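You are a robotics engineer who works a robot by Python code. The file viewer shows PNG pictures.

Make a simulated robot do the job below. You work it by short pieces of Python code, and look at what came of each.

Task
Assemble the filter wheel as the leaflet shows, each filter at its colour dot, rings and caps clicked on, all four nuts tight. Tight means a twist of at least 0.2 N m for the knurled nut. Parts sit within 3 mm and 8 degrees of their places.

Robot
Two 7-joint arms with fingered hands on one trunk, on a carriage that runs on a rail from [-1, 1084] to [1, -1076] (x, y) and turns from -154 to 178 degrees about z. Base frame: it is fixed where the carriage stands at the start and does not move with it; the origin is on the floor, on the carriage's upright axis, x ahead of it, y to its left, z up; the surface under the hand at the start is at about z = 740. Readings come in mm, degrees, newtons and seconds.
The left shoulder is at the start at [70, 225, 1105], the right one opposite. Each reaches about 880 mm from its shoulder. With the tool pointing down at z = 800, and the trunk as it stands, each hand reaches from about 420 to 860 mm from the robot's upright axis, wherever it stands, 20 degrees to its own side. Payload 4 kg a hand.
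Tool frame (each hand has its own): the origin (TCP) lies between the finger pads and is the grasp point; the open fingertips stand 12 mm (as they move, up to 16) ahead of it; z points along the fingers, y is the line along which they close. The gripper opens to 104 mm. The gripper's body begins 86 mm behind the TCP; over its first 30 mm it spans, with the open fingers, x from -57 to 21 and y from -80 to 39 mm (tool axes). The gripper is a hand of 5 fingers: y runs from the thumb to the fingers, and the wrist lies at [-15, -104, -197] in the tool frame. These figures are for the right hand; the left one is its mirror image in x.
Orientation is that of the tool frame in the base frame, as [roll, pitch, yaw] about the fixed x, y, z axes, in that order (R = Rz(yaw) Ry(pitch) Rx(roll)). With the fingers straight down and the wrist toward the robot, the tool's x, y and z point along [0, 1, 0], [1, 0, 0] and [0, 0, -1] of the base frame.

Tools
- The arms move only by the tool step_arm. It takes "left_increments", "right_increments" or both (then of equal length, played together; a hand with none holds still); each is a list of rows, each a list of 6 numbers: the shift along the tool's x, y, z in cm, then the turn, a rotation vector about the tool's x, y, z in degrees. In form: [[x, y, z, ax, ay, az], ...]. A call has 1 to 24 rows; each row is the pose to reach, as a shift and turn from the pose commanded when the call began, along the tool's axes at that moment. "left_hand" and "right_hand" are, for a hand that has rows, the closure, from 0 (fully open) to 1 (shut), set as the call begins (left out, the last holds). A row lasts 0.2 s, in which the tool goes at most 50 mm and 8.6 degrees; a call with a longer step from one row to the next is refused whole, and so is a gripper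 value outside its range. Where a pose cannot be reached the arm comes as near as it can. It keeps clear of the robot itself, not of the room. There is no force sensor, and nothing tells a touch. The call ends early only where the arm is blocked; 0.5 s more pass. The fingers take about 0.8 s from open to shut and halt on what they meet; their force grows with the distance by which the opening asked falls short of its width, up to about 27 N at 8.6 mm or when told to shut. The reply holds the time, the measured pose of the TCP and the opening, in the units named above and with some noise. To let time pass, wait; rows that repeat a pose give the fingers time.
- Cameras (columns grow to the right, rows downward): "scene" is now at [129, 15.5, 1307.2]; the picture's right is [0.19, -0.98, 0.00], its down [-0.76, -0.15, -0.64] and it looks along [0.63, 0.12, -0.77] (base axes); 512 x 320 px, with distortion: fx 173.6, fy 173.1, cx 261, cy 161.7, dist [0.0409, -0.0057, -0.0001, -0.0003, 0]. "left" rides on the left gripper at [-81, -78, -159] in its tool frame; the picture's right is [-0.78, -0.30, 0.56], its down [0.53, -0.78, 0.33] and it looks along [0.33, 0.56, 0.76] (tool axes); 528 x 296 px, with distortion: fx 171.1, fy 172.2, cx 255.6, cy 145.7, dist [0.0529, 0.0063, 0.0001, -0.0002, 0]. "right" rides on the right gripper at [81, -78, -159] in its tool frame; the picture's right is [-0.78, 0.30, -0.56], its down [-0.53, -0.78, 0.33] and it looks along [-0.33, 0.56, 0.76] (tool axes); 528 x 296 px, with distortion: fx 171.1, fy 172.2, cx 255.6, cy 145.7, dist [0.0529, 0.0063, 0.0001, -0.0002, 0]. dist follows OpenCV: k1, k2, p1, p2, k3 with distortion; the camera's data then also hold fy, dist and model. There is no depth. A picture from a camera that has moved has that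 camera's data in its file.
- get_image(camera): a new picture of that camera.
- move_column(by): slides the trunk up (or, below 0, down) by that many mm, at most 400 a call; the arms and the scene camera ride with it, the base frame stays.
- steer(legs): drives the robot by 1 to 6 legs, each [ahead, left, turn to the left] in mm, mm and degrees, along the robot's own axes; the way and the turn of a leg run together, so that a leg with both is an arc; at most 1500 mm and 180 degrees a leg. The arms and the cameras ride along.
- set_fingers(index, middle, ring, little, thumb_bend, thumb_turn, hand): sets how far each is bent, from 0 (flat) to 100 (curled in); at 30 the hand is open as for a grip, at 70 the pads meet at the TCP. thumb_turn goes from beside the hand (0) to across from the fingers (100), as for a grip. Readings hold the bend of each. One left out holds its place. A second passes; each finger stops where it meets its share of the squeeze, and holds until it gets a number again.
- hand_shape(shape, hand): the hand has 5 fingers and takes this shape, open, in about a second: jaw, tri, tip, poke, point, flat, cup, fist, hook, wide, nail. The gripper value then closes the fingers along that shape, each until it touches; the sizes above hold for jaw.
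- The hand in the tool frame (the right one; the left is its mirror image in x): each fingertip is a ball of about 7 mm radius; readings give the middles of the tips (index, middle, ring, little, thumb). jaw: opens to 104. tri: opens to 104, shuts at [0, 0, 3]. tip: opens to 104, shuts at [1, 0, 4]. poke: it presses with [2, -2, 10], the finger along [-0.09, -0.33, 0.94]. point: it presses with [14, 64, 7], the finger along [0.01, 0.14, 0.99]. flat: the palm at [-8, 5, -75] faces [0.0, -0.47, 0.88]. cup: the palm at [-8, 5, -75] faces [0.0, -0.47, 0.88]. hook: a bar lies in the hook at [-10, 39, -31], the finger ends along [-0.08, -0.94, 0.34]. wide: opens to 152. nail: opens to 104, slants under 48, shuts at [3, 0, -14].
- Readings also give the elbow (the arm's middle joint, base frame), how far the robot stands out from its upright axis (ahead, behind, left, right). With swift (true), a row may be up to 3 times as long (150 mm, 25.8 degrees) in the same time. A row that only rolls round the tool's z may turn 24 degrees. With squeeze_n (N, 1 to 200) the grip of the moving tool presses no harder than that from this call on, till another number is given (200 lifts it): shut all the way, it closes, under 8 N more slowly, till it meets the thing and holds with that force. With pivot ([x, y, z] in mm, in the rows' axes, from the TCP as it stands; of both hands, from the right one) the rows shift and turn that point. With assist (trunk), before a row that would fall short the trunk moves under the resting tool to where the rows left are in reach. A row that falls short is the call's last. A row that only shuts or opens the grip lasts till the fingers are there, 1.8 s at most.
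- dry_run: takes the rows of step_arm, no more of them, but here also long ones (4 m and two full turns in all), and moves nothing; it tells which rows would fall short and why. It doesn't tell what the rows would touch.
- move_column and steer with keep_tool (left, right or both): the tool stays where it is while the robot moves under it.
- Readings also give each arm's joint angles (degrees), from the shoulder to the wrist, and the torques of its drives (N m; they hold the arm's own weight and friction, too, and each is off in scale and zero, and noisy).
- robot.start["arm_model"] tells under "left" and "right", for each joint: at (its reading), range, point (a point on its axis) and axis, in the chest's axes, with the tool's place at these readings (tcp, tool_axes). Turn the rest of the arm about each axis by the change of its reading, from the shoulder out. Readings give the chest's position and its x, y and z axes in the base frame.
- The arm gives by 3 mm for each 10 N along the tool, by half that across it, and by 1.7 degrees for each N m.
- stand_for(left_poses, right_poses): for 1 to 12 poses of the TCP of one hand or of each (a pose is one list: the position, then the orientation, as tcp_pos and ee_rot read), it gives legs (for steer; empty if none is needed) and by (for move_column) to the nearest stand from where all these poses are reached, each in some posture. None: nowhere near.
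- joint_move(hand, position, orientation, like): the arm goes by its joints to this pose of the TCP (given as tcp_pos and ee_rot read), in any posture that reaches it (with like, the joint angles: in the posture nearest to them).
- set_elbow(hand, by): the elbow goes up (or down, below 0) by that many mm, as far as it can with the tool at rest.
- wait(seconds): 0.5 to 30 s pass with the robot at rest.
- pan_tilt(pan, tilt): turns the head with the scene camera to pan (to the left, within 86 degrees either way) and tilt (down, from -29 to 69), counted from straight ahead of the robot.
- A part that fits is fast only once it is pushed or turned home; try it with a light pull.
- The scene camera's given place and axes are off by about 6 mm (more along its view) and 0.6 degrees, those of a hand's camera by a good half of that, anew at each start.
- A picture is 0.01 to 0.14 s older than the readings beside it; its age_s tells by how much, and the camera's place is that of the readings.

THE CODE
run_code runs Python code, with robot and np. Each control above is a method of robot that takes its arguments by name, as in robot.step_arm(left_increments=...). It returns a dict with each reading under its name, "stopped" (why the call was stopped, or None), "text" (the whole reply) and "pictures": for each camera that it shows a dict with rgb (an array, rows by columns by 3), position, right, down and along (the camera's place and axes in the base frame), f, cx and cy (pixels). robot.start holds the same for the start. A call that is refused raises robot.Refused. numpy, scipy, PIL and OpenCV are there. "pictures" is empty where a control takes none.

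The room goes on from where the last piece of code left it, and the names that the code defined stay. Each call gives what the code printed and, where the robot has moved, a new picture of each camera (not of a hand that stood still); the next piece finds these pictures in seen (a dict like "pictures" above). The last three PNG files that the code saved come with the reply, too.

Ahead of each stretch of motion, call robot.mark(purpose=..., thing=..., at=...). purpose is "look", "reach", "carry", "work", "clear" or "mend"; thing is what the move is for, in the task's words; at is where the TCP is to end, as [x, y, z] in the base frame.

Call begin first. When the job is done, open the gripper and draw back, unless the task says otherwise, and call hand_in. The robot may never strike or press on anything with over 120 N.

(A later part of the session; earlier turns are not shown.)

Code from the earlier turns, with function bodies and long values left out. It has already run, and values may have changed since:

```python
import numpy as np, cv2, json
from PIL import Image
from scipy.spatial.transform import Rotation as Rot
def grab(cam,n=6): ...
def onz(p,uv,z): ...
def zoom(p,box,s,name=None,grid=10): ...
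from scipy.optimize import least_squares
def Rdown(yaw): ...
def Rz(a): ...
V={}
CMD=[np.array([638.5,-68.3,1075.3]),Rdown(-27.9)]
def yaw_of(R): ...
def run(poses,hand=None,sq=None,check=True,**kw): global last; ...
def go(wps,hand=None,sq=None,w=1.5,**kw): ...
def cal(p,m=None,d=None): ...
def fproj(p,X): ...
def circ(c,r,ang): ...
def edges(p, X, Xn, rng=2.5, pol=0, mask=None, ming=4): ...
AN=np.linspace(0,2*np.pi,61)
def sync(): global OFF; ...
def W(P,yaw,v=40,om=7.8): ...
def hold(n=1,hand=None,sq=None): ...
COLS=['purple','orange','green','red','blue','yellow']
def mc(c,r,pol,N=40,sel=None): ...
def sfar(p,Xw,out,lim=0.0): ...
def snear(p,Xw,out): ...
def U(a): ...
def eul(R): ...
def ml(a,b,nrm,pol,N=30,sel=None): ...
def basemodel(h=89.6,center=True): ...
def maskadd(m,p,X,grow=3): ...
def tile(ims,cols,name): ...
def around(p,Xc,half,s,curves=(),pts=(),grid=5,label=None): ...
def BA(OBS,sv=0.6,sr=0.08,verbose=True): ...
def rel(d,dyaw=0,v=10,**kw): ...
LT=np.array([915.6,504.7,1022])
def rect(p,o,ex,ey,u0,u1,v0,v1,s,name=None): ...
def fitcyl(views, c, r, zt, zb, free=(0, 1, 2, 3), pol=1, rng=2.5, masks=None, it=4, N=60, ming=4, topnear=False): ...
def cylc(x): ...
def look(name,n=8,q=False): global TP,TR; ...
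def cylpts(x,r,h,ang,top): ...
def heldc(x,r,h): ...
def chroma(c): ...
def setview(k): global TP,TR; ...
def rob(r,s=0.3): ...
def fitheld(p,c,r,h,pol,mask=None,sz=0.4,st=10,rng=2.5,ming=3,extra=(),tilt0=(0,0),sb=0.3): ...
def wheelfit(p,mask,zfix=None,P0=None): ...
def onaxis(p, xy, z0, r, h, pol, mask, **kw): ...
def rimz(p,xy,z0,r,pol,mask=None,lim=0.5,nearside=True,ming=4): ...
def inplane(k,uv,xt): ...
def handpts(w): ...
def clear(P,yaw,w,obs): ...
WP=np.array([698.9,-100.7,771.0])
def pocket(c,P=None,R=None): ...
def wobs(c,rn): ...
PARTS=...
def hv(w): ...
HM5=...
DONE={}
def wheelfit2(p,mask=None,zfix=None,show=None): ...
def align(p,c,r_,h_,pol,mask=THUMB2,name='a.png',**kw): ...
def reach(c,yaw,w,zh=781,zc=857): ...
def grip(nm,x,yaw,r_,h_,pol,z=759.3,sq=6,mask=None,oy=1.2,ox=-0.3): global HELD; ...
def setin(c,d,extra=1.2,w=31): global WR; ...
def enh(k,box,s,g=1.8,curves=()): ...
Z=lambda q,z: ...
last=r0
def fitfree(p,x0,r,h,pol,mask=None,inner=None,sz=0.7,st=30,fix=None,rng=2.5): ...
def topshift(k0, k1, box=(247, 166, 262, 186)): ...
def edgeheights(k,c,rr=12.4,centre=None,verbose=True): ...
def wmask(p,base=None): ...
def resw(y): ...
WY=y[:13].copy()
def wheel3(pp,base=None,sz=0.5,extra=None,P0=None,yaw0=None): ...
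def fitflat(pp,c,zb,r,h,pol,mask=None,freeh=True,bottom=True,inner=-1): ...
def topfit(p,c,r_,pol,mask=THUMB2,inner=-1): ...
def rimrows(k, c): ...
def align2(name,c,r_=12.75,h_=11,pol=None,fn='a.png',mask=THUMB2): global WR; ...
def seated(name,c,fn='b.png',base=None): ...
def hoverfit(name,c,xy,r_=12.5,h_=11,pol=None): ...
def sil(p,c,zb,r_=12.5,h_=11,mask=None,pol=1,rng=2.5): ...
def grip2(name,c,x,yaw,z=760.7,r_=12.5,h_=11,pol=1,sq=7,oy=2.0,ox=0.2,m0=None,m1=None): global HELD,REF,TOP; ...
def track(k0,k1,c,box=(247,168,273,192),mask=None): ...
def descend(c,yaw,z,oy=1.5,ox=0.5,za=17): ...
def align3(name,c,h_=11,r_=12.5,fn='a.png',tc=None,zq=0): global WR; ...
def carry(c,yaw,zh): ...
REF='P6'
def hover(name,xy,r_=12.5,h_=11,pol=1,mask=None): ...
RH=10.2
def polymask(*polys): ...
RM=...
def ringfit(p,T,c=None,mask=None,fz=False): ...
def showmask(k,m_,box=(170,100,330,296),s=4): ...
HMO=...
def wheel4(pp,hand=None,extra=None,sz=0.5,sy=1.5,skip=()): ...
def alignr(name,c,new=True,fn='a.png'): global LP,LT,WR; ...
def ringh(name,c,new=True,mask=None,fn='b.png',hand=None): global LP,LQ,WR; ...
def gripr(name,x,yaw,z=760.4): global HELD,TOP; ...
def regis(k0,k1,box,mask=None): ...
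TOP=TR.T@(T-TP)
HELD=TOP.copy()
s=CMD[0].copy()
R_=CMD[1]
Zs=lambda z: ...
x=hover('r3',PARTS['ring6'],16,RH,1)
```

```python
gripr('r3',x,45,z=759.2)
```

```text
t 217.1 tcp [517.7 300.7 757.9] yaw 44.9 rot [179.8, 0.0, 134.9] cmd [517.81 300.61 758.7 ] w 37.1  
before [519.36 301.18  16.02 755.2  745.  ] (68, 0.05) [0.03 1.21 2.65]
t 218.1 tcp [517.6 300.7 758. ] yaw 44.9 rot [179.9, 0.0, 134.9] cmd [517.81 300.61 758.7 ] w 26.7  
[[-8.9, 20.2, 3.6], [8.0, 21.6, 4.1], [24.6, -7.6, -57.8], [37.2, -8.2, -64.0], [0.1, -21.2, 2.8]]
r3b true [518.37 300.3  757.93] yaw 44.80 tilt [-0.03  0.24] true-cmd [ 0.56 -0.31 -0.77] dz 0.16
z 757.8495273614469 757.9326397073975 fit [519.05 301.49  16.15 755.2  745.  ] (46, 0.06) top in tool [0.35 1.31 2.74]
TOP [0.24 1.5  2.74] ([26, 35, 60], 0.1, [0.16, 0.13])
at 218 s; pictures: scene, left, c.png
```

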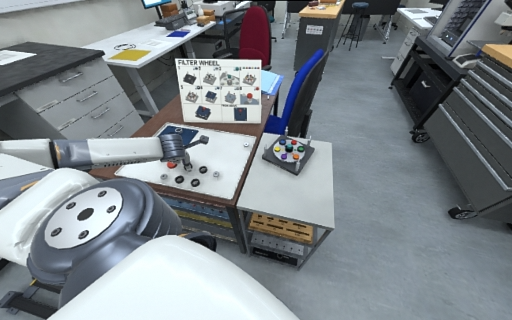

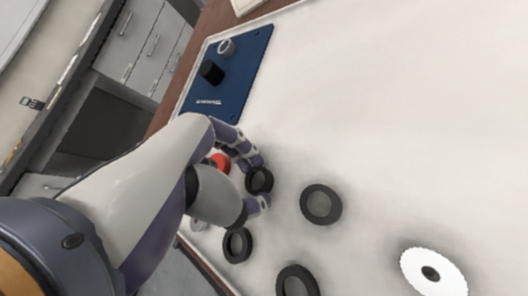

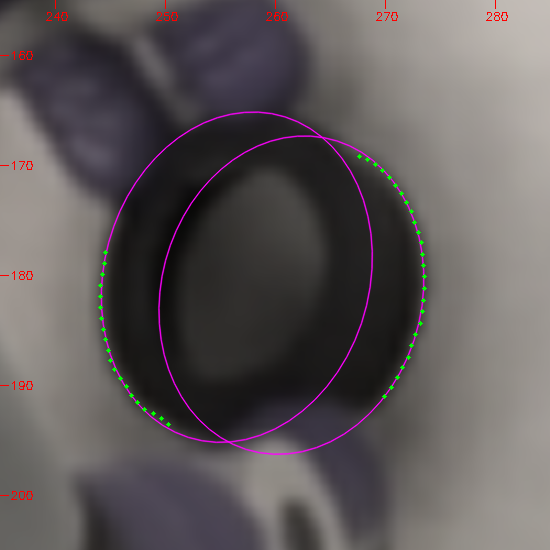

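```python
q=pocket('purple')
OFF=np.array([0.2,-0.4,0])
robot.mark(purpose='carry',thing='ring for the purple filter',at=[q[0],q[1],784])
carry(q,78,793.7)
d=alignr('r3c','purple')
```

```text
t 221.9 tcp [649.7 -88.4 794.1] yaw 78.0 rot [-179.9, 0.0, 168.0] cmd [648.68 -86.63 793.7 ] w 26.7  
r3c true [650.1  -87.43 794.08] yaw 77.94 tilt [-0.14 -0.08] true-cmd [ 1.42 -0.79  0.38] dz 0.06
in-hand shift [-0.23  0.38 -0.  ] ([24, 35, 36], 0.15, [0.23, -0.23]) wheel [698.94 -98.   771.19] 163.24 ({'p': 75, 'd': 87, 'o': 94}, 0.209) 
 pocket-bottom [-1.53  2.64 -9.94] in tool [2.02 2.28 9.94]
at 222 s; pictures: scene, left, a.png
```

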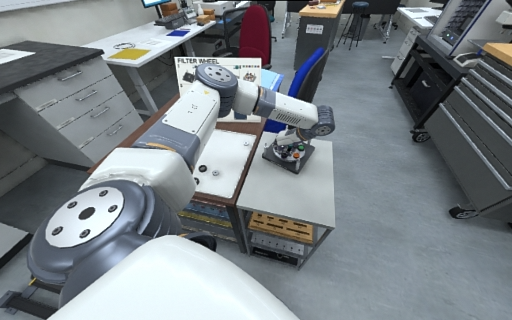

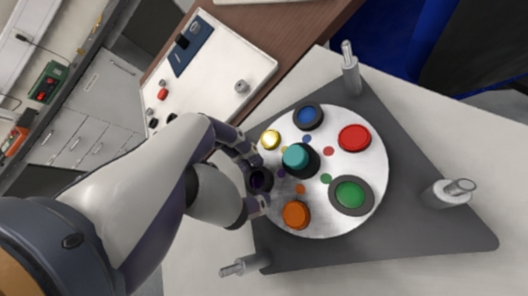

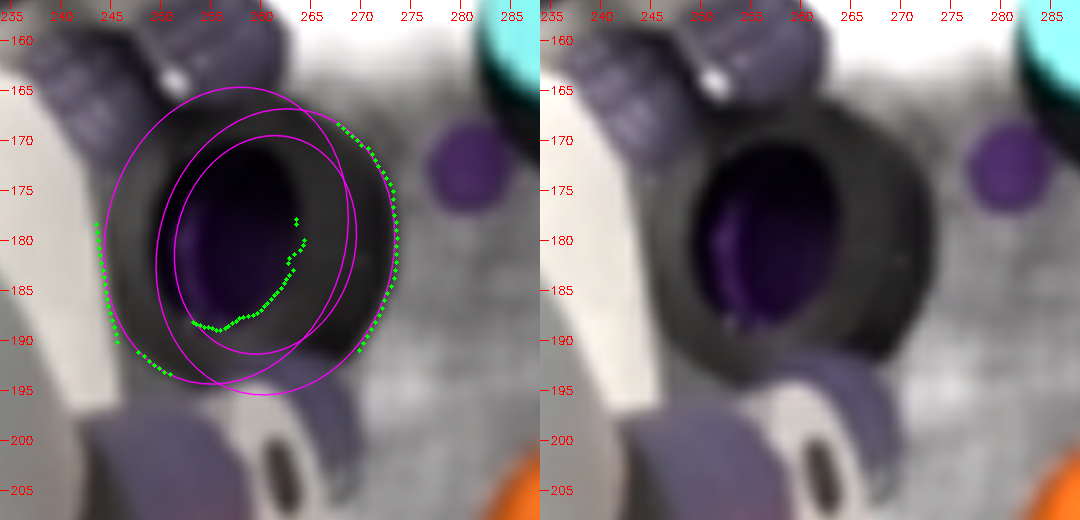

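```python
s=CMD[0].copy();R_=CMD[1];dd=np.r_[d[:2]*0.9,0]
run([(s+dd+[0,0,-0.4],R_),(s+dd+[0,0,-1.2],R_)])
d=alignr('r3d','purple')
```

```text
t 222.4 tcp [647.  -84.2 794.1] yaw 78.1 rot [-179.9, 0.0, 168.1] cmd [647.3  -84.26 792.5 ] w 26.7  
r3d true [648.52 -84.68 793.82] yaw 78.10 tilt [-0.11 -0.04] true-cmd [ 1.22 -0.41  1.32] dz 0.66
in-hand shift [-0.36  0.28 -0.  ] ([24, 18, 35], 0.15, [0.07, -0.18]) wheel [698.6  -98.06 771.63] 162.94 ({'p': 74, 'd': 97, 'o': 96}, 0.242) 
 pocket-bottom [-0.3   0.22 -9.25] in tool [0.33 0.16 9.26]
at 222 s; pictures: scene, a.png
```

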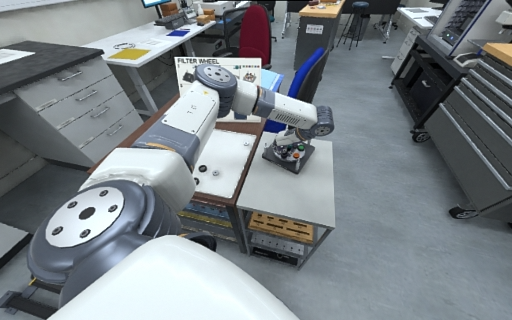

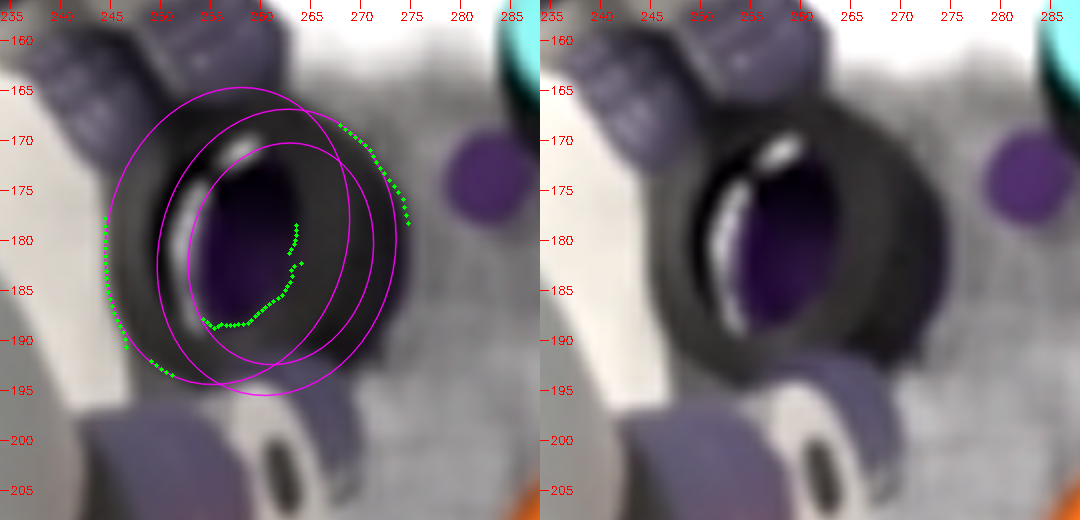

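```python
def ring_in(name,c,d):
    s=CMD[0].copy();R_=CMD[1];dd=np.r_[d[:2]*0.6,0];T0=TR.T@(LT-TP)
    run([(s+dd+[0,0,-1.7*k],R_) for k in (1,2,3)])
    d=alignr(name+'m',c);sh=TR.T@(LT-TP)-T0;print('moved in hand',sh)
    if np.linalg.norm(sh[:2])>0.9 or np.linalg.norm(d[:2])>0.9:print('CHECK');return False
    robot.mark(purpose='work',thing='ring over the %s filter: press home'%c,at=[LT[0],LT[1],783])
    s=CMD[0].copy();dd=np.r_[d[:2]*0.5,0];L=-d[2]+5.5
    run([(s+dd+[0,0,-L*k/5],R_) for k in range(1,6)],hand=1.0,sq=16)
    h=ringh(name+'p',c,True,RM,'b.png');print(TR.T@(LQ-TP));return True
def ring_pull(name,c,up=6):
    robot.mark(purpose='work',thing='ring over the %s filter: light pull'%c,at=[LT[0],LT[1],789])
    s=CMD[0].copy();R_=CMD[1];z0=TP[2];Zs=lambda z:(np.r_[s[:2],z],R_)
    run([Zs(z0-1),Zs(z0+1),Zs(z0+3.5),Zs(z0+up)],hand=1.0,sq=4)
    h=ringh(name+'u',c,True,RM,'c.png');print('hand rose',TP[2]-z0,TR.T@(LQ-TP));return h
if ring_in('r3','purple',d): ring_pull('r3','purple')
```

```text
t 223.2 tcp [647.7 -84.6 785.9] yaw 78.1 rot [180.0, -0.1, 168.1] cmd [647.12 -84.13 787.4 ] w 26.4  
r3m true [648.32 -84.98 786.52] yaw 78.11 tilt [-0.14  0.07] true-cmd [ 1.2  -0.85 -0.88] dz -1.45
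in-hand shift [-0.24  0.27 -0.  ] ([10, 35, 60], 0.14, [0.14, -0.07]) wheel [698.35 -98.55 770.3 ] 162.60 ({'p': 74, 'd': 94, 'o': 93}, 0.205) 
 pocket-bottom [-0.14  0.3  -3.28] in tool [0.19 0.27 3.28]
moved in hand [ 0.12 -0.01  0.  ]
t 224.5 tcp [648.5 -84.2 783.3] yaw 78.1 rot [180.0, 0.3, 168.1] cmd [647.05 -83.98 778.62] w 25.2  
r3p true [648.34 -85.19 783.12] yaw 78.06 tilt [0.16 0.05] true-cmd [ 1.29 -1.21  4.5 ] dz 0.42
purple ring lift -0.14 sideways 0.08 ([27, 33, 60], 0.14, [0.16, -0.26]) wheel [698.84 -99.1  771.3 ] 162.58 ({'p': 73, 'd': 80, 'o': 96}, 0.263)
[-0.29  1.82 11.82]
t 225.8 tcp [647.7 -85.9 789.5] yaw 78.2 rot [-179.8, -0.2, 168.2] cmd [647.05 -83.98 789.12] w 25.2  
r3u true [648.58 -85.32 789.05] yaw 77.96 tilt [-0.17 -0.  ] true-cmd [ 1.53 -1.34 -0.07] dz 1.06
purple ring lift 2.04 sideways 0.18 ([11, 35, 60], 0.13, [0.38, -0.03]) wheel [698.41 -99.6  771.43] 162.08 ({'p': 73, 'd': 90, 'o': 97}, 0.344)
hand rose 5.925263307535715 [ 0.17  1.78 17.61]
at 226 s; pictures: scene, left, a.png, b.png, c.png
```

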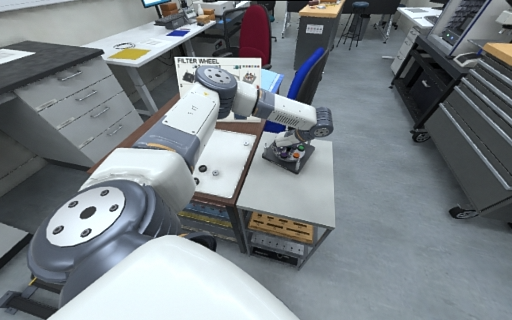

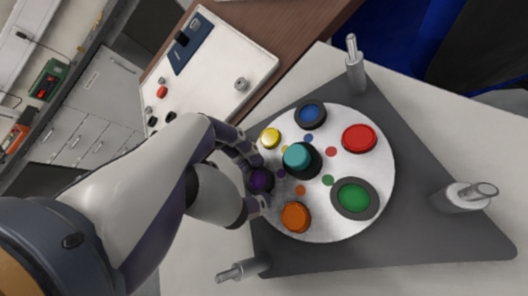

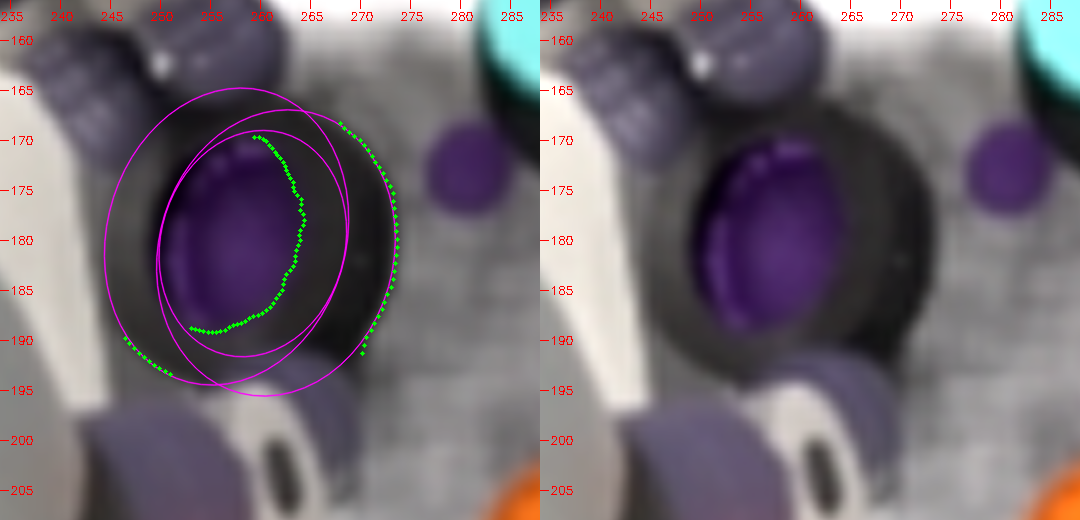

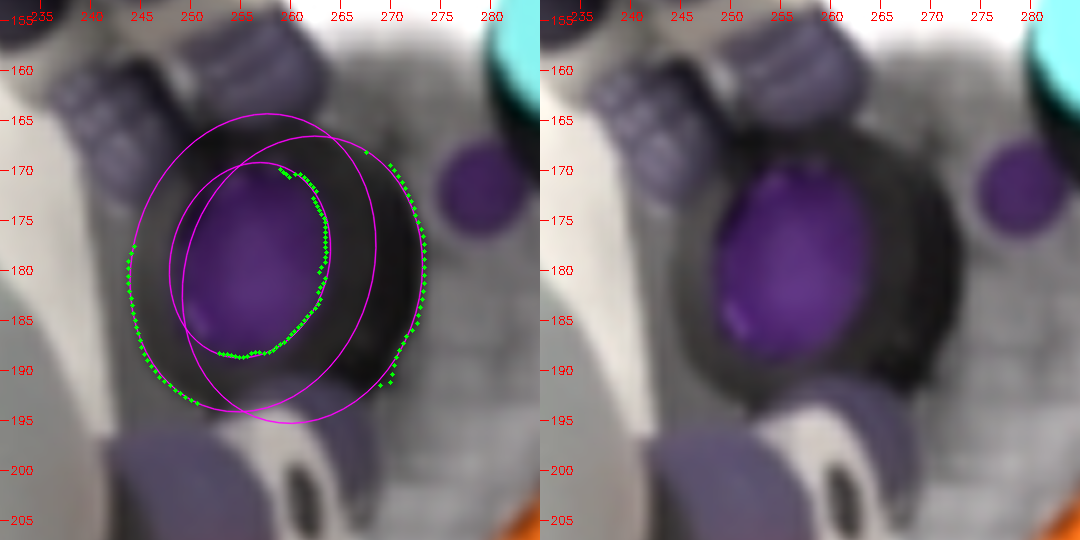

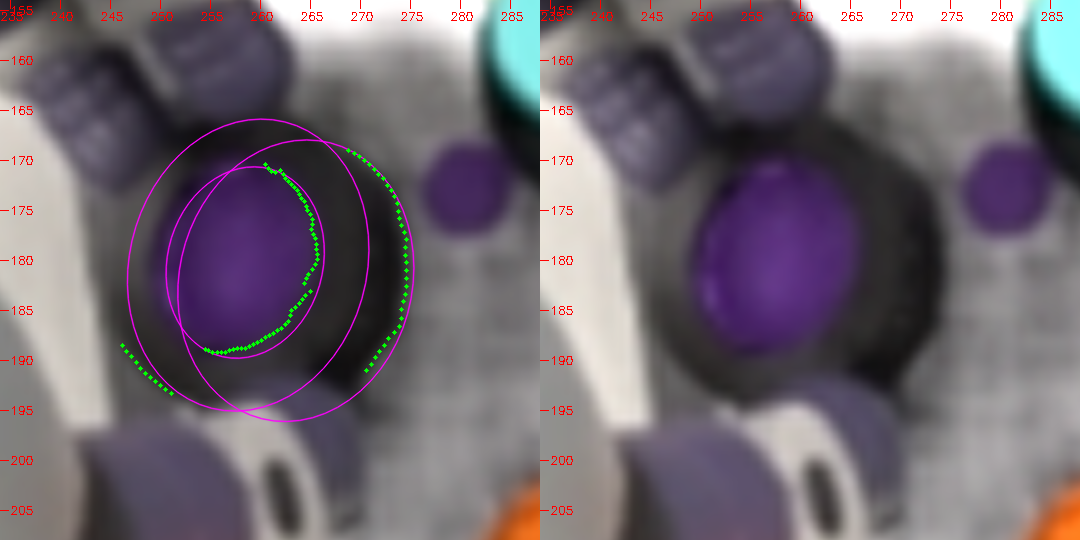

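```python
def wheel6(pp,P,R,c):
    # free tilt, using the same kinds of edges
    q=pocket(c,P,R);hand=HMO|maskadd(np.zeros_like(HM5),pp,np.r_[circ(q,16,AN),circ(q+[0,0,13],16,AN)],1)
    mko=wmask(pp,hand);m2=maskadd(hand,pp,np.r_[circ(WP,17.3,AN),circ(WP+[0,0,16],17.3,AN),circ(WP+[0,0,28],11,AN)],1)
    md=[];im=pp['rgb'].astype(float)
    x=np.r_[P,0,0,0]
    for it in range(4):
        Rr=Rot.from_rotvec(np.radians(x[3:])).as_matrix()@R;dat=[]
        for t,cs,N in (('d',[WY[11]*U(60*i) for i in range(6)],24),('o',[np.zeros(3)],160)):
            for i,cc in enumerate(cs):
                a=np.linspace(0,2*np.pi,N,endpoint=False);u=np.c_[np.cos(a),np.sin(a),0*a];r0={'d':4.6,'o':70.2}[t]
                L=cc+r0*u;e,n,ok=edges(pp,L@Rr.T+x[:3],(L+u)@Rr.T+x[:3],2 if it<1 else 1.25,1 if t=='d' else -1,mko if t=='o' else (m2 if COLS[i]!=c else None),4)
                if t=='d' and ok.sum()<16:continue
                dat.append((L[ok],e[ok],n[ok]))
        L=np.concatenate([d[0] for d in dat]);e=np.concatenate([d[1] for d in dat]);n=np.concatenate([d[2] for d in dat])
        rs=lambda y:((fproj(pp,L@(Rot.from_rotvec(np.radians(y[3:])).as_matrix()@R).T+y[:3])-e)*n).sum(1)
        x=least_squares(lambda y:rob(rs(y),0.25),x).x
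    Rr=Rot.from_rotvec(np.radians(x[3:])).as_matrix()@R
    return x[:3],Rr,np.median(np.abs(rs(x)))
for k,c in [('r3m','purple'),('r3p','purple'),('r3u','purple'),('r2h','blue'),('r2i','blue')]:
    p=setview(k);P,R,i,e=wheel4(p,skip=[c]);P,R,er=wheel6(p,P,R,c);q=pocket(c,P,R)
    T,i,e=ringfit(p,q+[0,0,RH],c,RM);v=T-p['position'];o=p['position'];q2=q+R@[0,0,RH];t=((q2[:2]-o[:2])@v[:2])/(v[:2]@v[:2]);Q=o+t*v
    print(k,P,'tilt',np.degrees(R[:2,2]),'pocket dz %.2f'%(q[2]-P[2]),'res %.3f'%er,'ring lift %.2f'%(Q[2]-q2[2]))
tile([enh(k,(240,160,286,200),10,3.0) for k in ['r3m','r3p','r3u']],3,'a.png');p=setview('r3u')
```

```text
r3m [698.32 -98.69 769.96] tilt [-0.09 -0.23] pocket dz -0.01 res 0.096 ring lift 2.11
r3p [698.67 -99.22 771.81] tilt [-1.34  0.29] pocket dz -1.24 res 0.074 ring lift 1.45
r3u [698.59 -99.71 772.67] tilt [ 1.67 -0.73] pocket dz 1.65 res 0.097 ring lift 1.28
r2h [ 699.55 -100.33  770.22] tilt [-0.31  0.16] pocket dz 0.10 res 0.101 ring lift 1.30
r2i [698.58 -99.23 771.58] tilt [-0.3   0.09] pocket dz 0.14 res 0.095 ring lift 1.23
at 226 s; pictures: a.png
```

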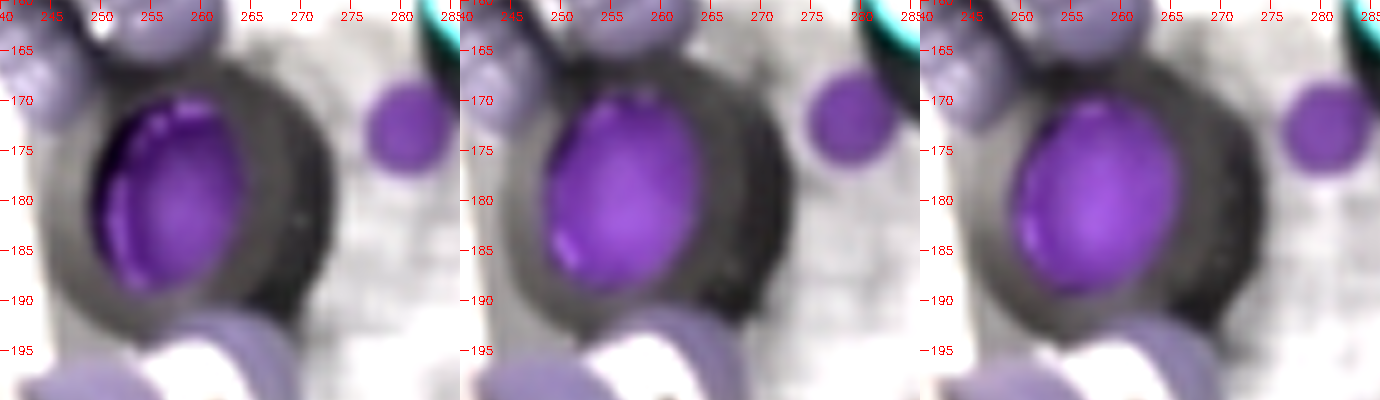

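```python
DONE['purple']=(16,10.5);WR=Rz(162.6)
def lift6(k,c):
    p=setview(k);P,R,i,e=wheel4(p,skip=[c]);P,R,er=wheel6(p,P,R,c);q=pocket(c,P,R)
    T,i,e=ringfit(p,pocket(c,LP,WR)+[0,0,RH+1],c,RM);v=T-p['position'];o=p['position'];q2=q+R@[0,0,RH];t=((q2[:2]-o[:2])@v[:2])/(v[:2]@v[:2]);Q=o+t*v
    print(k,P,'tilt',np.degrees(R[:2,2]),'pocket dz %.2f'%(q[2]-P[2]),'res %.3f'%er,'ring lift over tilted wheel %.2f'%(Q[2]-q2[2]))
OFF=np.array([0,0,0.3])
robot.mark(purpose='reach',thing='fourth ring',at=[519,232,759])
reach(PARTS['ring5'],45,38)
x=hover('r4',PARTS['ring5'],16,RH,1)
```

```text
t 229.0 tcp [518.9 229.5 780.1] yaw 45.0 rot [179.8, 0.0, 135.0] cmd [518.08 231.08 780.7 ] w 39.5  
r4 true [518.52 230.43 779.82] yaw 44.86 tilt [0.06 0.18] true-cmd [ 0.44 -0.65 -0.88] dz 0.66
hover [518.53 233.3   15.95 755.2  745.  ] (76, 0.05) [ 1.99  1.95 24.62]
at 229 s; pictures: scene, left, b.png
```

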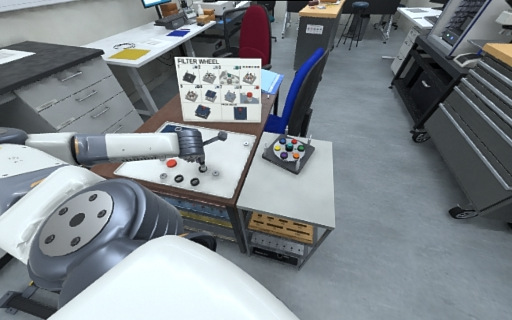

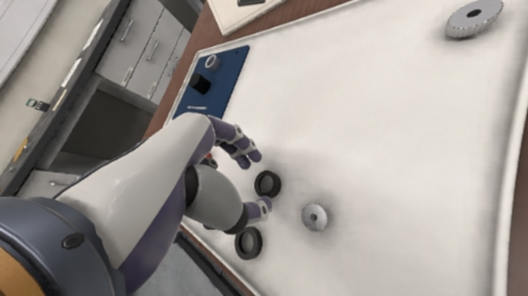

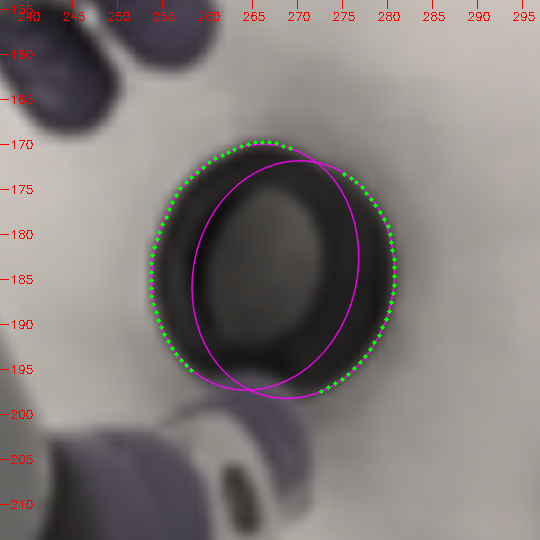

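```python
gripr('r4',x,45,z=759.7)
if TOP[2]<4.3 and abs(TOP[0]-0.3)<0.8 and abs(TOP[1]-1.2)<0.9:
    q=pocket('yellow');OFF=np.array([1.0,-2.2,0])
    robot.mark(purpose='carry',thing='ring for the yellow filter',at=[q[0],q[1],784])
    carry(q,70,794)
    d=alignr('r4c','yellow')
```

```text
t 230.5 tcp [520.1 232.  760. ] yaw 45.0 rot [179.8, 0.0, 135.0] cmd [517.66 233.1  759.2 ] w 39.5  
before [518.94 234.86  16.2  755.2  745.  ] (68, 0.05) [0.81 1.38 4.44]
t 231.4 tcp [519.9 231.8 759.8] yaw 45.0 rot [179.8, 0.0, 135.0] cmd [517.66 233.1  759.2 ] w 27.7  
[[-9.1, 20.5, 4.0], [7.9, 20.2, 3.9], [24.9, -7.4, -55.8], [36.0, -8.1, -63.2], [0.2, -22.0, 3.1]]
r4b true [518.39 233.05 759.48] yaw 44.97 tilt [0.09 0.12] true-cmd [ 0.73 -0.05  0.28] dz 0.75
z 759.6355426064258 759.4769601025571 fit [518.06 233.44  16.19 755.2  745.  ] (45, 0.05) top in tool [0.5  0.03 4.28]
TOP [ 0.5  -0.04  4.28] ([26, 36, 60], 0.07, [0.16, 0.07])
at 231 s; pictures: scene, left, c.png
```

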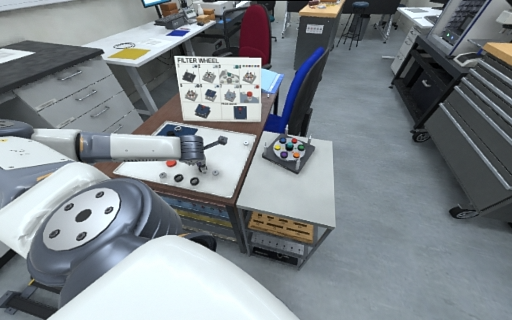

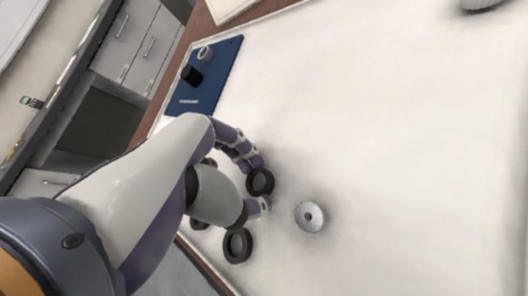

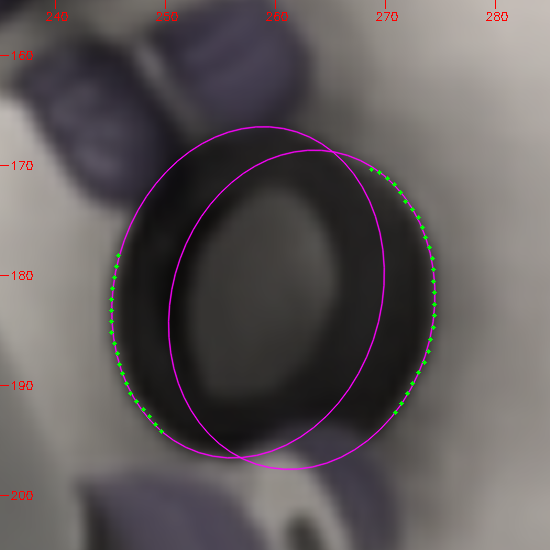

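```python
def carry2(c,yaw,zh):
    tg=np.array([c[0],c[1],0.])-Rdown(yaw)@[HELD[0],HELD[1],0];s=CMD[0];y0=yaw_of(CMD[1])
    d=tg-np.r_[s[:2],0];L=np.linalg.norm(d);u=d/L;f=max(0.3,1-200/L)
    wp=[(np.r_[(s+u*L*min(0.12,f/2))[:2],820],y0+(yaw-y0)*0.12,35),(np.r_[(s+u*L*f)[:2],858],y0+(yaw-y0)*f,44),W(tg+[0,0,858],yaw,42),W(tg+[0,0,zh+15],yaw,22),W(tg+[0,0,zh],yaw,10)]
    return go(wp)
def liftcheck(name):
    global TOP,HELD
    s=CMD[0].copy();R_=CMD[1];run([(s+[0,0,4],R_),(s+[0,0,12],R_)])
    p=look(name,10);T,i,e=ringfit(p,TP+TR@TOP);sh=TR.T@(T-TP)-TOP;print('shift',sh,i)
    tile([enh(REF,(234,156,288,208),10,1.8),enh(name,(234,156,288,208),10,1.8)],2,'b.png')
    ok=np.linalg.norm(sh)<1.5 and i[1]<0.16 and last['left_width']>24.5 if 'left_width' in last else np.linalg.norm(sh)<1.5 and i[1]<0.16
    if ok:TOP=TOP+sh;HELD=TOP.copy()
    return ok
q=pocket('yellow');robot.mark(purpose='carry',thing='ring for the yellow filter',at=[q[0],q[1],784])
if liftcheck('r4l'):
    OFF=np.array([1.0,-2.2,0]);carry2(q,70,795);d=alignr('r4c','yellow')
```

```text
t 232.4 tcp [517.6 232.9 770.9] yaw 45.0 rot [179.8, 0.0, 135.0] cmd [517.66 233.1  771.2 ] w 25.4  
r4l true [519.12 233.65 770.92] yaw 45.06 tilt [0.02 0.19] true-cmd [ 1.46  0.55 -0.28] dz -0.05
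shift [-0.87  0.37 -0.  ] ([26, 36, 60], 0.09, [0.01, 0.1])
t 235.7 tcp [686.1 -47.2 793.4] yaw 69.9 rot [-180.0, 0.0, 159.9] cmd [686.05 -47.75 795.  ] w 0.0  
r4c true [686.56 -47.83 793.85] yaw 69.82 tilt [ 0.03 -0.21] true-cmd [ 0.51 -0.08 -1.15] dz -1.05
in-hand shift [-1.2  -2.76  0.01] ([6, 37], 0.22, [-0.09, 0.0]) wheel [697.91 -98.53 770.26] 162.24 ({'p': 59, 'd': 88, 'o': 72}, 0.222) 
 pocket-bottom [-0.36  3.14 -9.12] in tool [1.44 2.85 9.11]
at 236 s; pictures: scene, left, b.png, a.png
```

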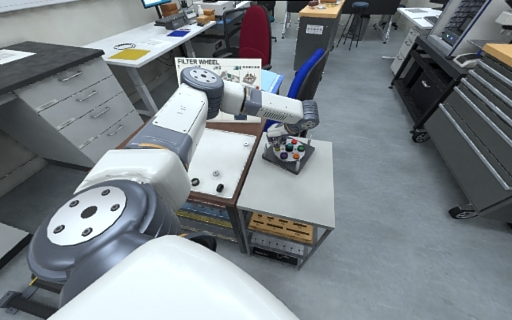

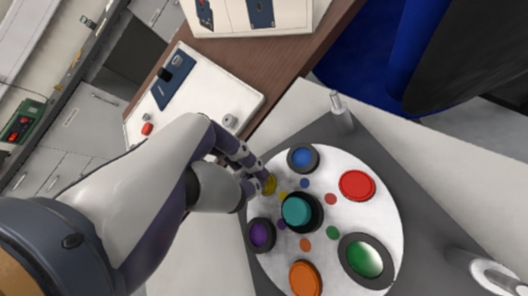

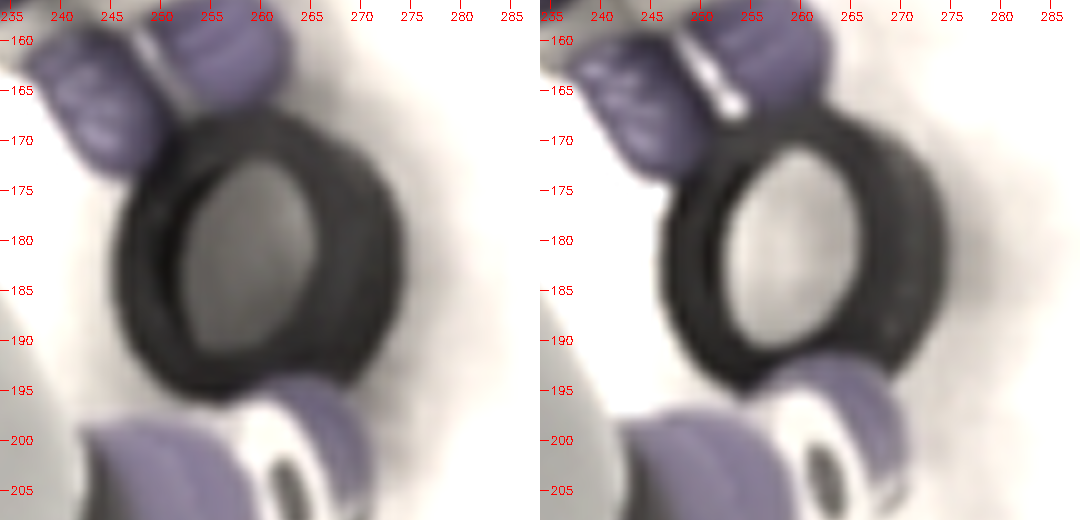

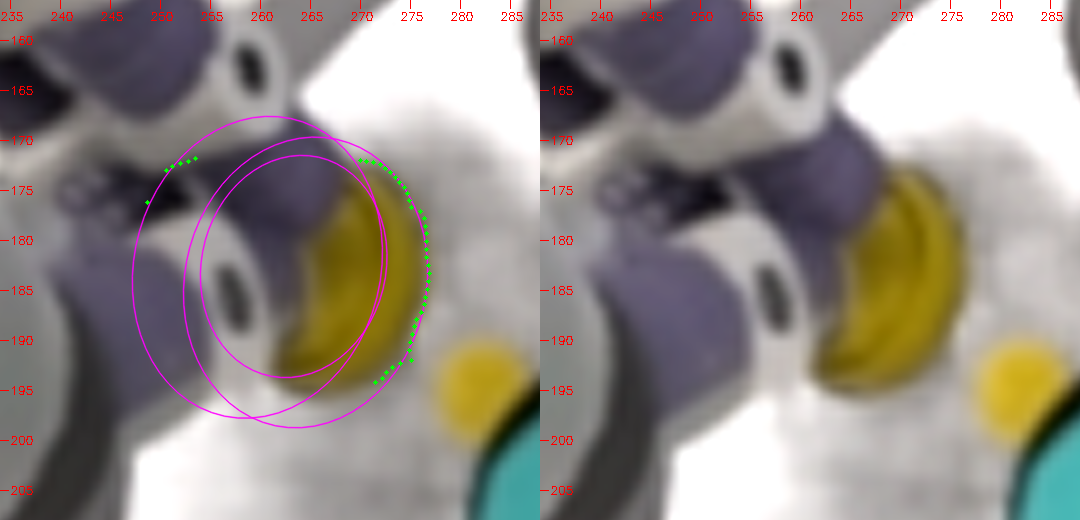

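```python
S=grab('scene',12)
tile([zoom(S,(170,140,270,220),8,None,10),zoom(cal(V['r4c']),(110,20,290,164),4.44,None,20)],2,'a.png')
print(onz(S,np.array([220.,187.]),750),onz(S,np.array([196.,182.]),750))
```

```text
[450.57 132.22 750.  ] [449.81 232.91 750.  ]
at 236 s; pictures: a.png
```

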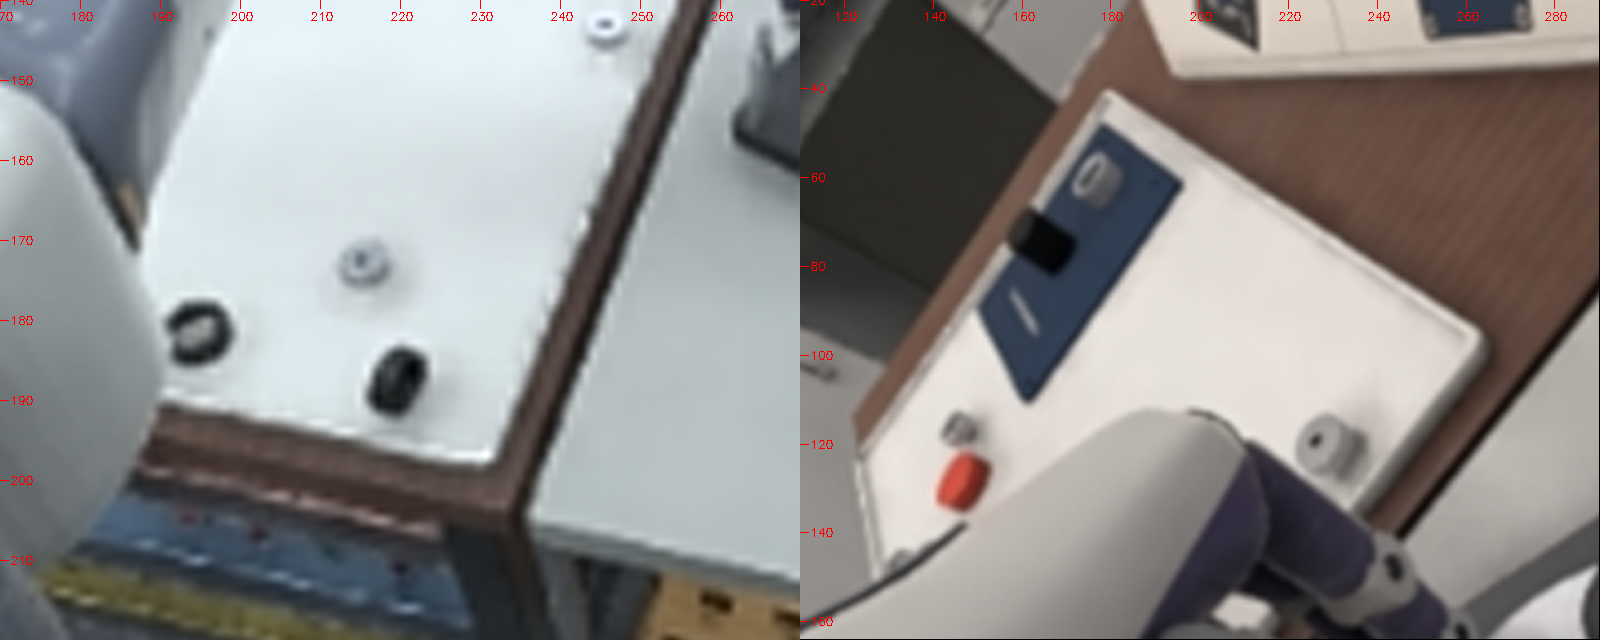

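```python
S2=grab('scene',12);print(np.abs(S2['rgb'][180:195,212:228].astype(int)-S['rgb'][180:195,212:228]).max())
OFF=np.array([0,0,0.3]);WR=Rz(162.5)
robot.mark(purpose='reach',thing='next ring',at=[451,232,758.3])
s=CMD[0];tg=np.array([451.2,232.3,0])-Rdown(-55)@[0,1.0,0];y0=yaw_of(CMD[1])
mid=s+(tg-s)*0.6
go([(s+[0,0,12],CMD[1],14),(np.r_[s[:2],857],CMD[1],35),(np.r_[mid[:2],857],y0+(-55-y0)*0.75,44),W(tg+[0,0,811],-55,44),W(tg+[0,0,781],-55,22)],hand=hv(38),sq=200)
x=hover('r5',PARTS['ring3'],16,RH,1)
p=setview('r5');q=dict(p);q['rgb']=np.clip(p['rgb']*1.8,0,255).astype(np.uint8);Image.fromarray(around(q,np.array([442,135,761.]),30,12)).save('a.png')
```

```text
1
t 240.6 tcp [450.8 232.8 780.6] yaw -55.0 rot [-179.9, -0.2, 35.0] cmd [450.63 233.12 780.7 ] w 38.1  
r5 true [450.95 234.44 780.41] yaw -55.20 tilt [0.08 0.31] true-cmd [ 0.32  1.32 -0.29] dz 0.45
hover [451.48 233.89  16.15 755.2  745.  ] (74, 0.07) [ 0.02  0.85 25.21]
at 241 s; pictures: scene, left, b.png, a.png
```

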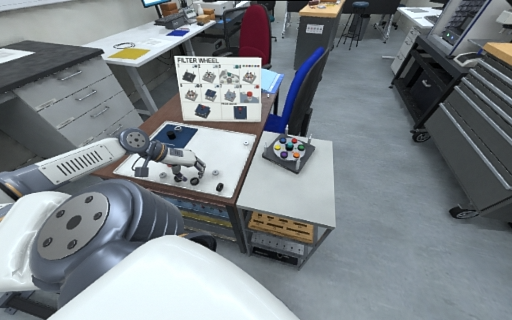

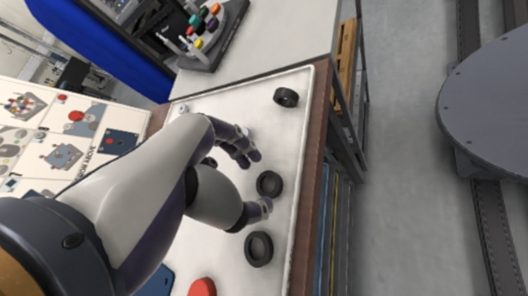

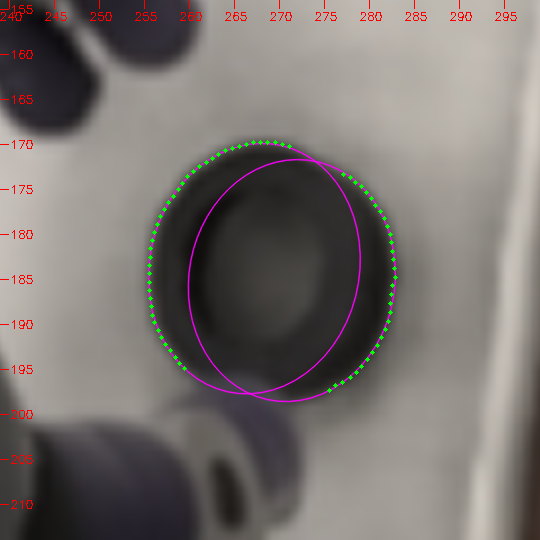

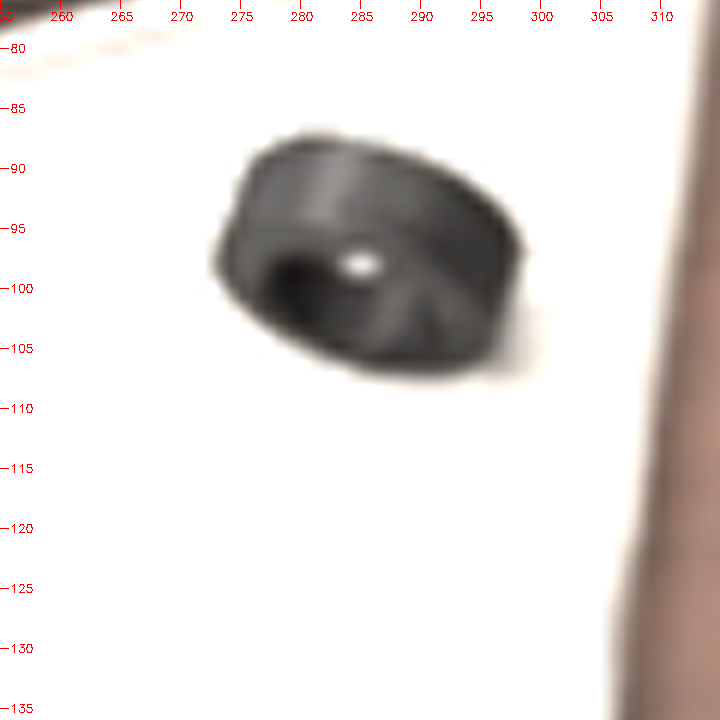

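```python
gripr('r5',x,-55,z=758.3)
```

```text
t 241.8 tcp [451.5 233.3 758.4] yaw -55.0 rot [-179.8, -0.2, 35.0] cmd [450.4  233.14 757.8 ] w 38.1  
before [450.63 231.88  16.24 755.2  745.  ] (68, 0.08) [-0.36  0.55  2.92]
t 242.7 tcp [451.4 233.4 758.6] yaw -55.0 rot [-179.8, -0.2, 35.0] cmd [450.4  233.14 757.8 ] w 27.9  
[[-9.0, 22.4, 3.9], [8.6, 21.9, 4.2], [24.8, -6.7, -57.2], [37.0, -7.7, -63.2], [-0.7, -19.9, 2.9]]
r5b true [450.51 232.66 758.33] yaw -55.12 tilt [0.09 0.3 ] true-cmd [ 0.11 -0.48  0.53] dz 0.64
z 758.1270721643053 758.3276746467994 fit [451.93 230.75  16.2  755.2  745.  ] (47, 0.06) top in tool [0.06 2.39 3.12]
TOP [0.06 2.43 3.12] ([27, 37, 29], 0.08, [0.19, -0.11])
at 243 s; pictures: scene, left, c.png
```

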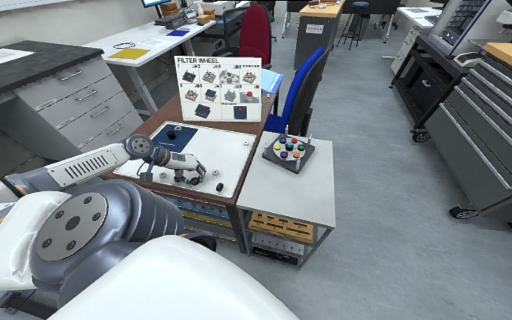

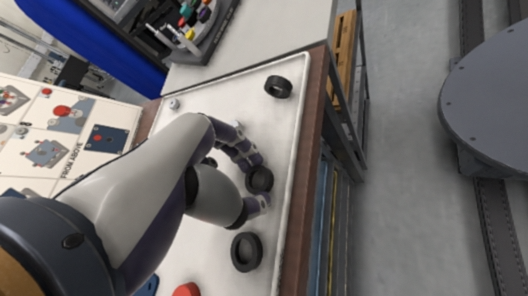

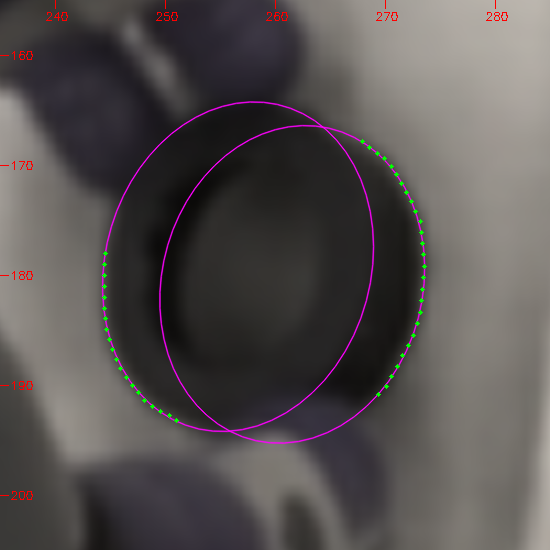

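```python
q=pocket('orange');OFF=np.array([0.3,-0.2,0])
robot.mark(purpose='carry',thing='ring for the orange filter',at=[q[0],q[1],784])
HELD=np.array([0.3,1.8,3.1])
carry(q,-54,794)
d=alignr('r5c','orange')
```

```text
t 246.7 tcp [ 659.9 -134.4  793.1] yaw -54.0 rot [-179.8, 0.1, 36.0] cmd [ 658.81 -134.49  794.  ] w 28.5  
r5c true [ 658.63 -134.38  793.25] yaw -54.25 tilt [-0.25  0.07] true-cmd [-0.19  0.1  -0.75] dz -0.35
in-hand shift [ 0.37  1.23 -0.01] ([21, 22, 50], 0.05, [0.23, -0.31]) wheel [ 698.39 -101.38  770.44] 162.55 ({'p': 41, 'd': 0, 'o': 74}, 0.119) 
 pocket-bottom [-1.17  0.43 -9.48] in tool [-0.67 -0.99  9.49]
at 247 s; pictures: scene, left, a.png
```

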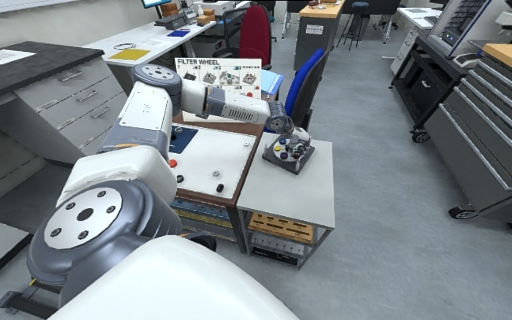

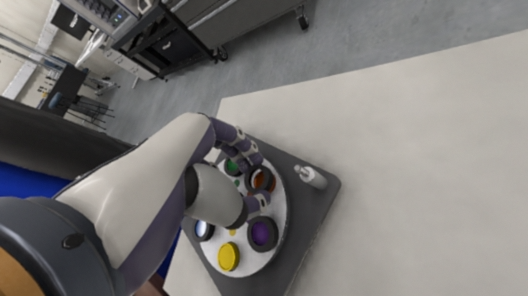

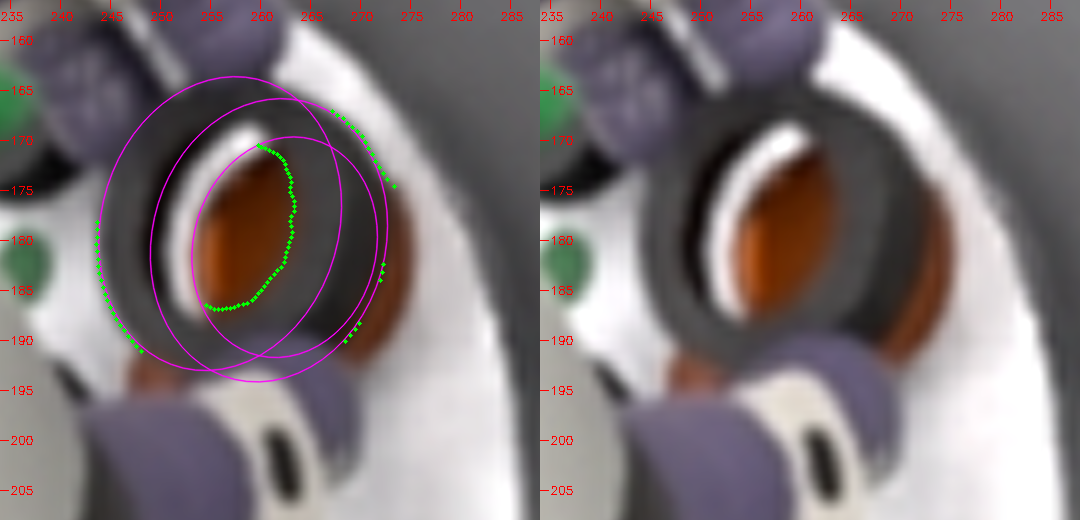

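```python
TOP=TR.T@(LT-TP)
s=CMD[0].copy();R_=CMD[1];dd=np.r_[d[:2]*0.9,0]
run([(s+dd+[0,0,-0.4],R_),(s+dd+[0,0,-1.2],R_)])
d=alignr('r5d','orange')
if np.linalg.norm(d[:2])<0.75 and ring_in('r5','orange',d):
    ring_pull('r5','orange');lift6('r5p','orange');lift6('r5u','orange')
```

```text
t 247.4 tcp [ 657.8 -135.   792.4] yaw -54.1 rot [-179.7, 0.1, 35.9] cmd [ 657.76 -134.1   792.8 ] w 28.5  
r5d true [ 657.82 -134.53  792.42] yaw -54.18 tilt [-0.22  0.04] true-cmd [ 0.06 -0.42 -0.38] dz -0.05
in-hand shift [-0.06 -0.13  0.  ] ([19, 21, 56], 0.07, [0.26, -0.35]) wheel [ 698.69 -101.09  770.4 ] 162.68 ({'p': 42, 'd': 0, 'o': 71}, 0.136) 
 pocket-bottom [ 0.14  0.69 -8.69] in tool [ 0.54 -0.46  8.69]
t 248.5 tcp [ 657.3 -133.8  787.8] yaw -54.1 rot [-179.7, 0.1, 35.9] cmd [ 657.85 -133.69  787.7 ] w 28.6  
r5m true [ 658.26 -133.23  787.66] yaw -54.22 tilt [-0.17  0.1 ] true-cmd [ 0.41  0.46 -0.04] dz 0.32
in-hand shift [-0.01 -0.04  0.  ] ([18, 36, 60], 0.09, [0.23, -0.06]) wheel [ 699.88 -100.49  770.97] 162.47 ({'p': 41, 'd': 0, 'o': 65}, 0.101) 
 pocket-bottom [ 0.67  0.18 -3.36] in tool [0.66 0.26 3.36]
moved in hand [ 0.05  0.08 -0.  ]
t 250.0 tcp [ 658.7 -134.4  782.3] yaw -54.1 rot [179.7, -0.1, 35.9] cmd [ 658.18 -133.6   778.84] w 26.2  
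r5p true [ 658.7  -133.07  782.12] yaw -54.18 tilt [ 0.13 -0.12] true-cmd [0.52 0.53 3.28] dz 0.42
orange ring lift -0.07 sideways 0.15 ([23, 35, 60], 0.11, [0.04, 0.07]) wheel [ 698.99 -100.53  770.85] 161.81 ({'p': 37, 'd': 0, 'o': 60}, 0.167)
[-0.21  2.61 11.28]
t 251.1 tcp [ 659.6 -135.3  786.8] yaw -54.3 rot [-179.9, 0.0, 35.7] cmd [ 658.18 -133.6   788.12] w 26.6  
r5u true [ 658.82 -133.96  786.7 ] yaw -54.14 tilt [-0.08 -0.07] true-cmd [ 0.63 -0.36 -1.42] dz 0.24
orange ring lift 0.88 sideways 0.28 ([22, 37, 60], 0.07, [0.33, -0.01]) wheel [ 700.24 -101.25  770.62] 162.43 ({'p': 39, 'd': 0, 'o': 60}, 0.202)
hand rose 4.580547141238185 [ 0.91  3.73 16.08]
r5p [ 698.88 -100.55  772.09] tilt [-1.72 -0.08] pocket dz -1.20 res 0.087 ring lift over tilted wheel 0.05
r5u [ 698.66 -102.01  773.57] tilt [0.25 1.78] pocket dz 1.24 res 0.099 ring lift over tilted wheel -0.13
at 251 s; pictures: scene, left, a.png, b.png, c.png
```

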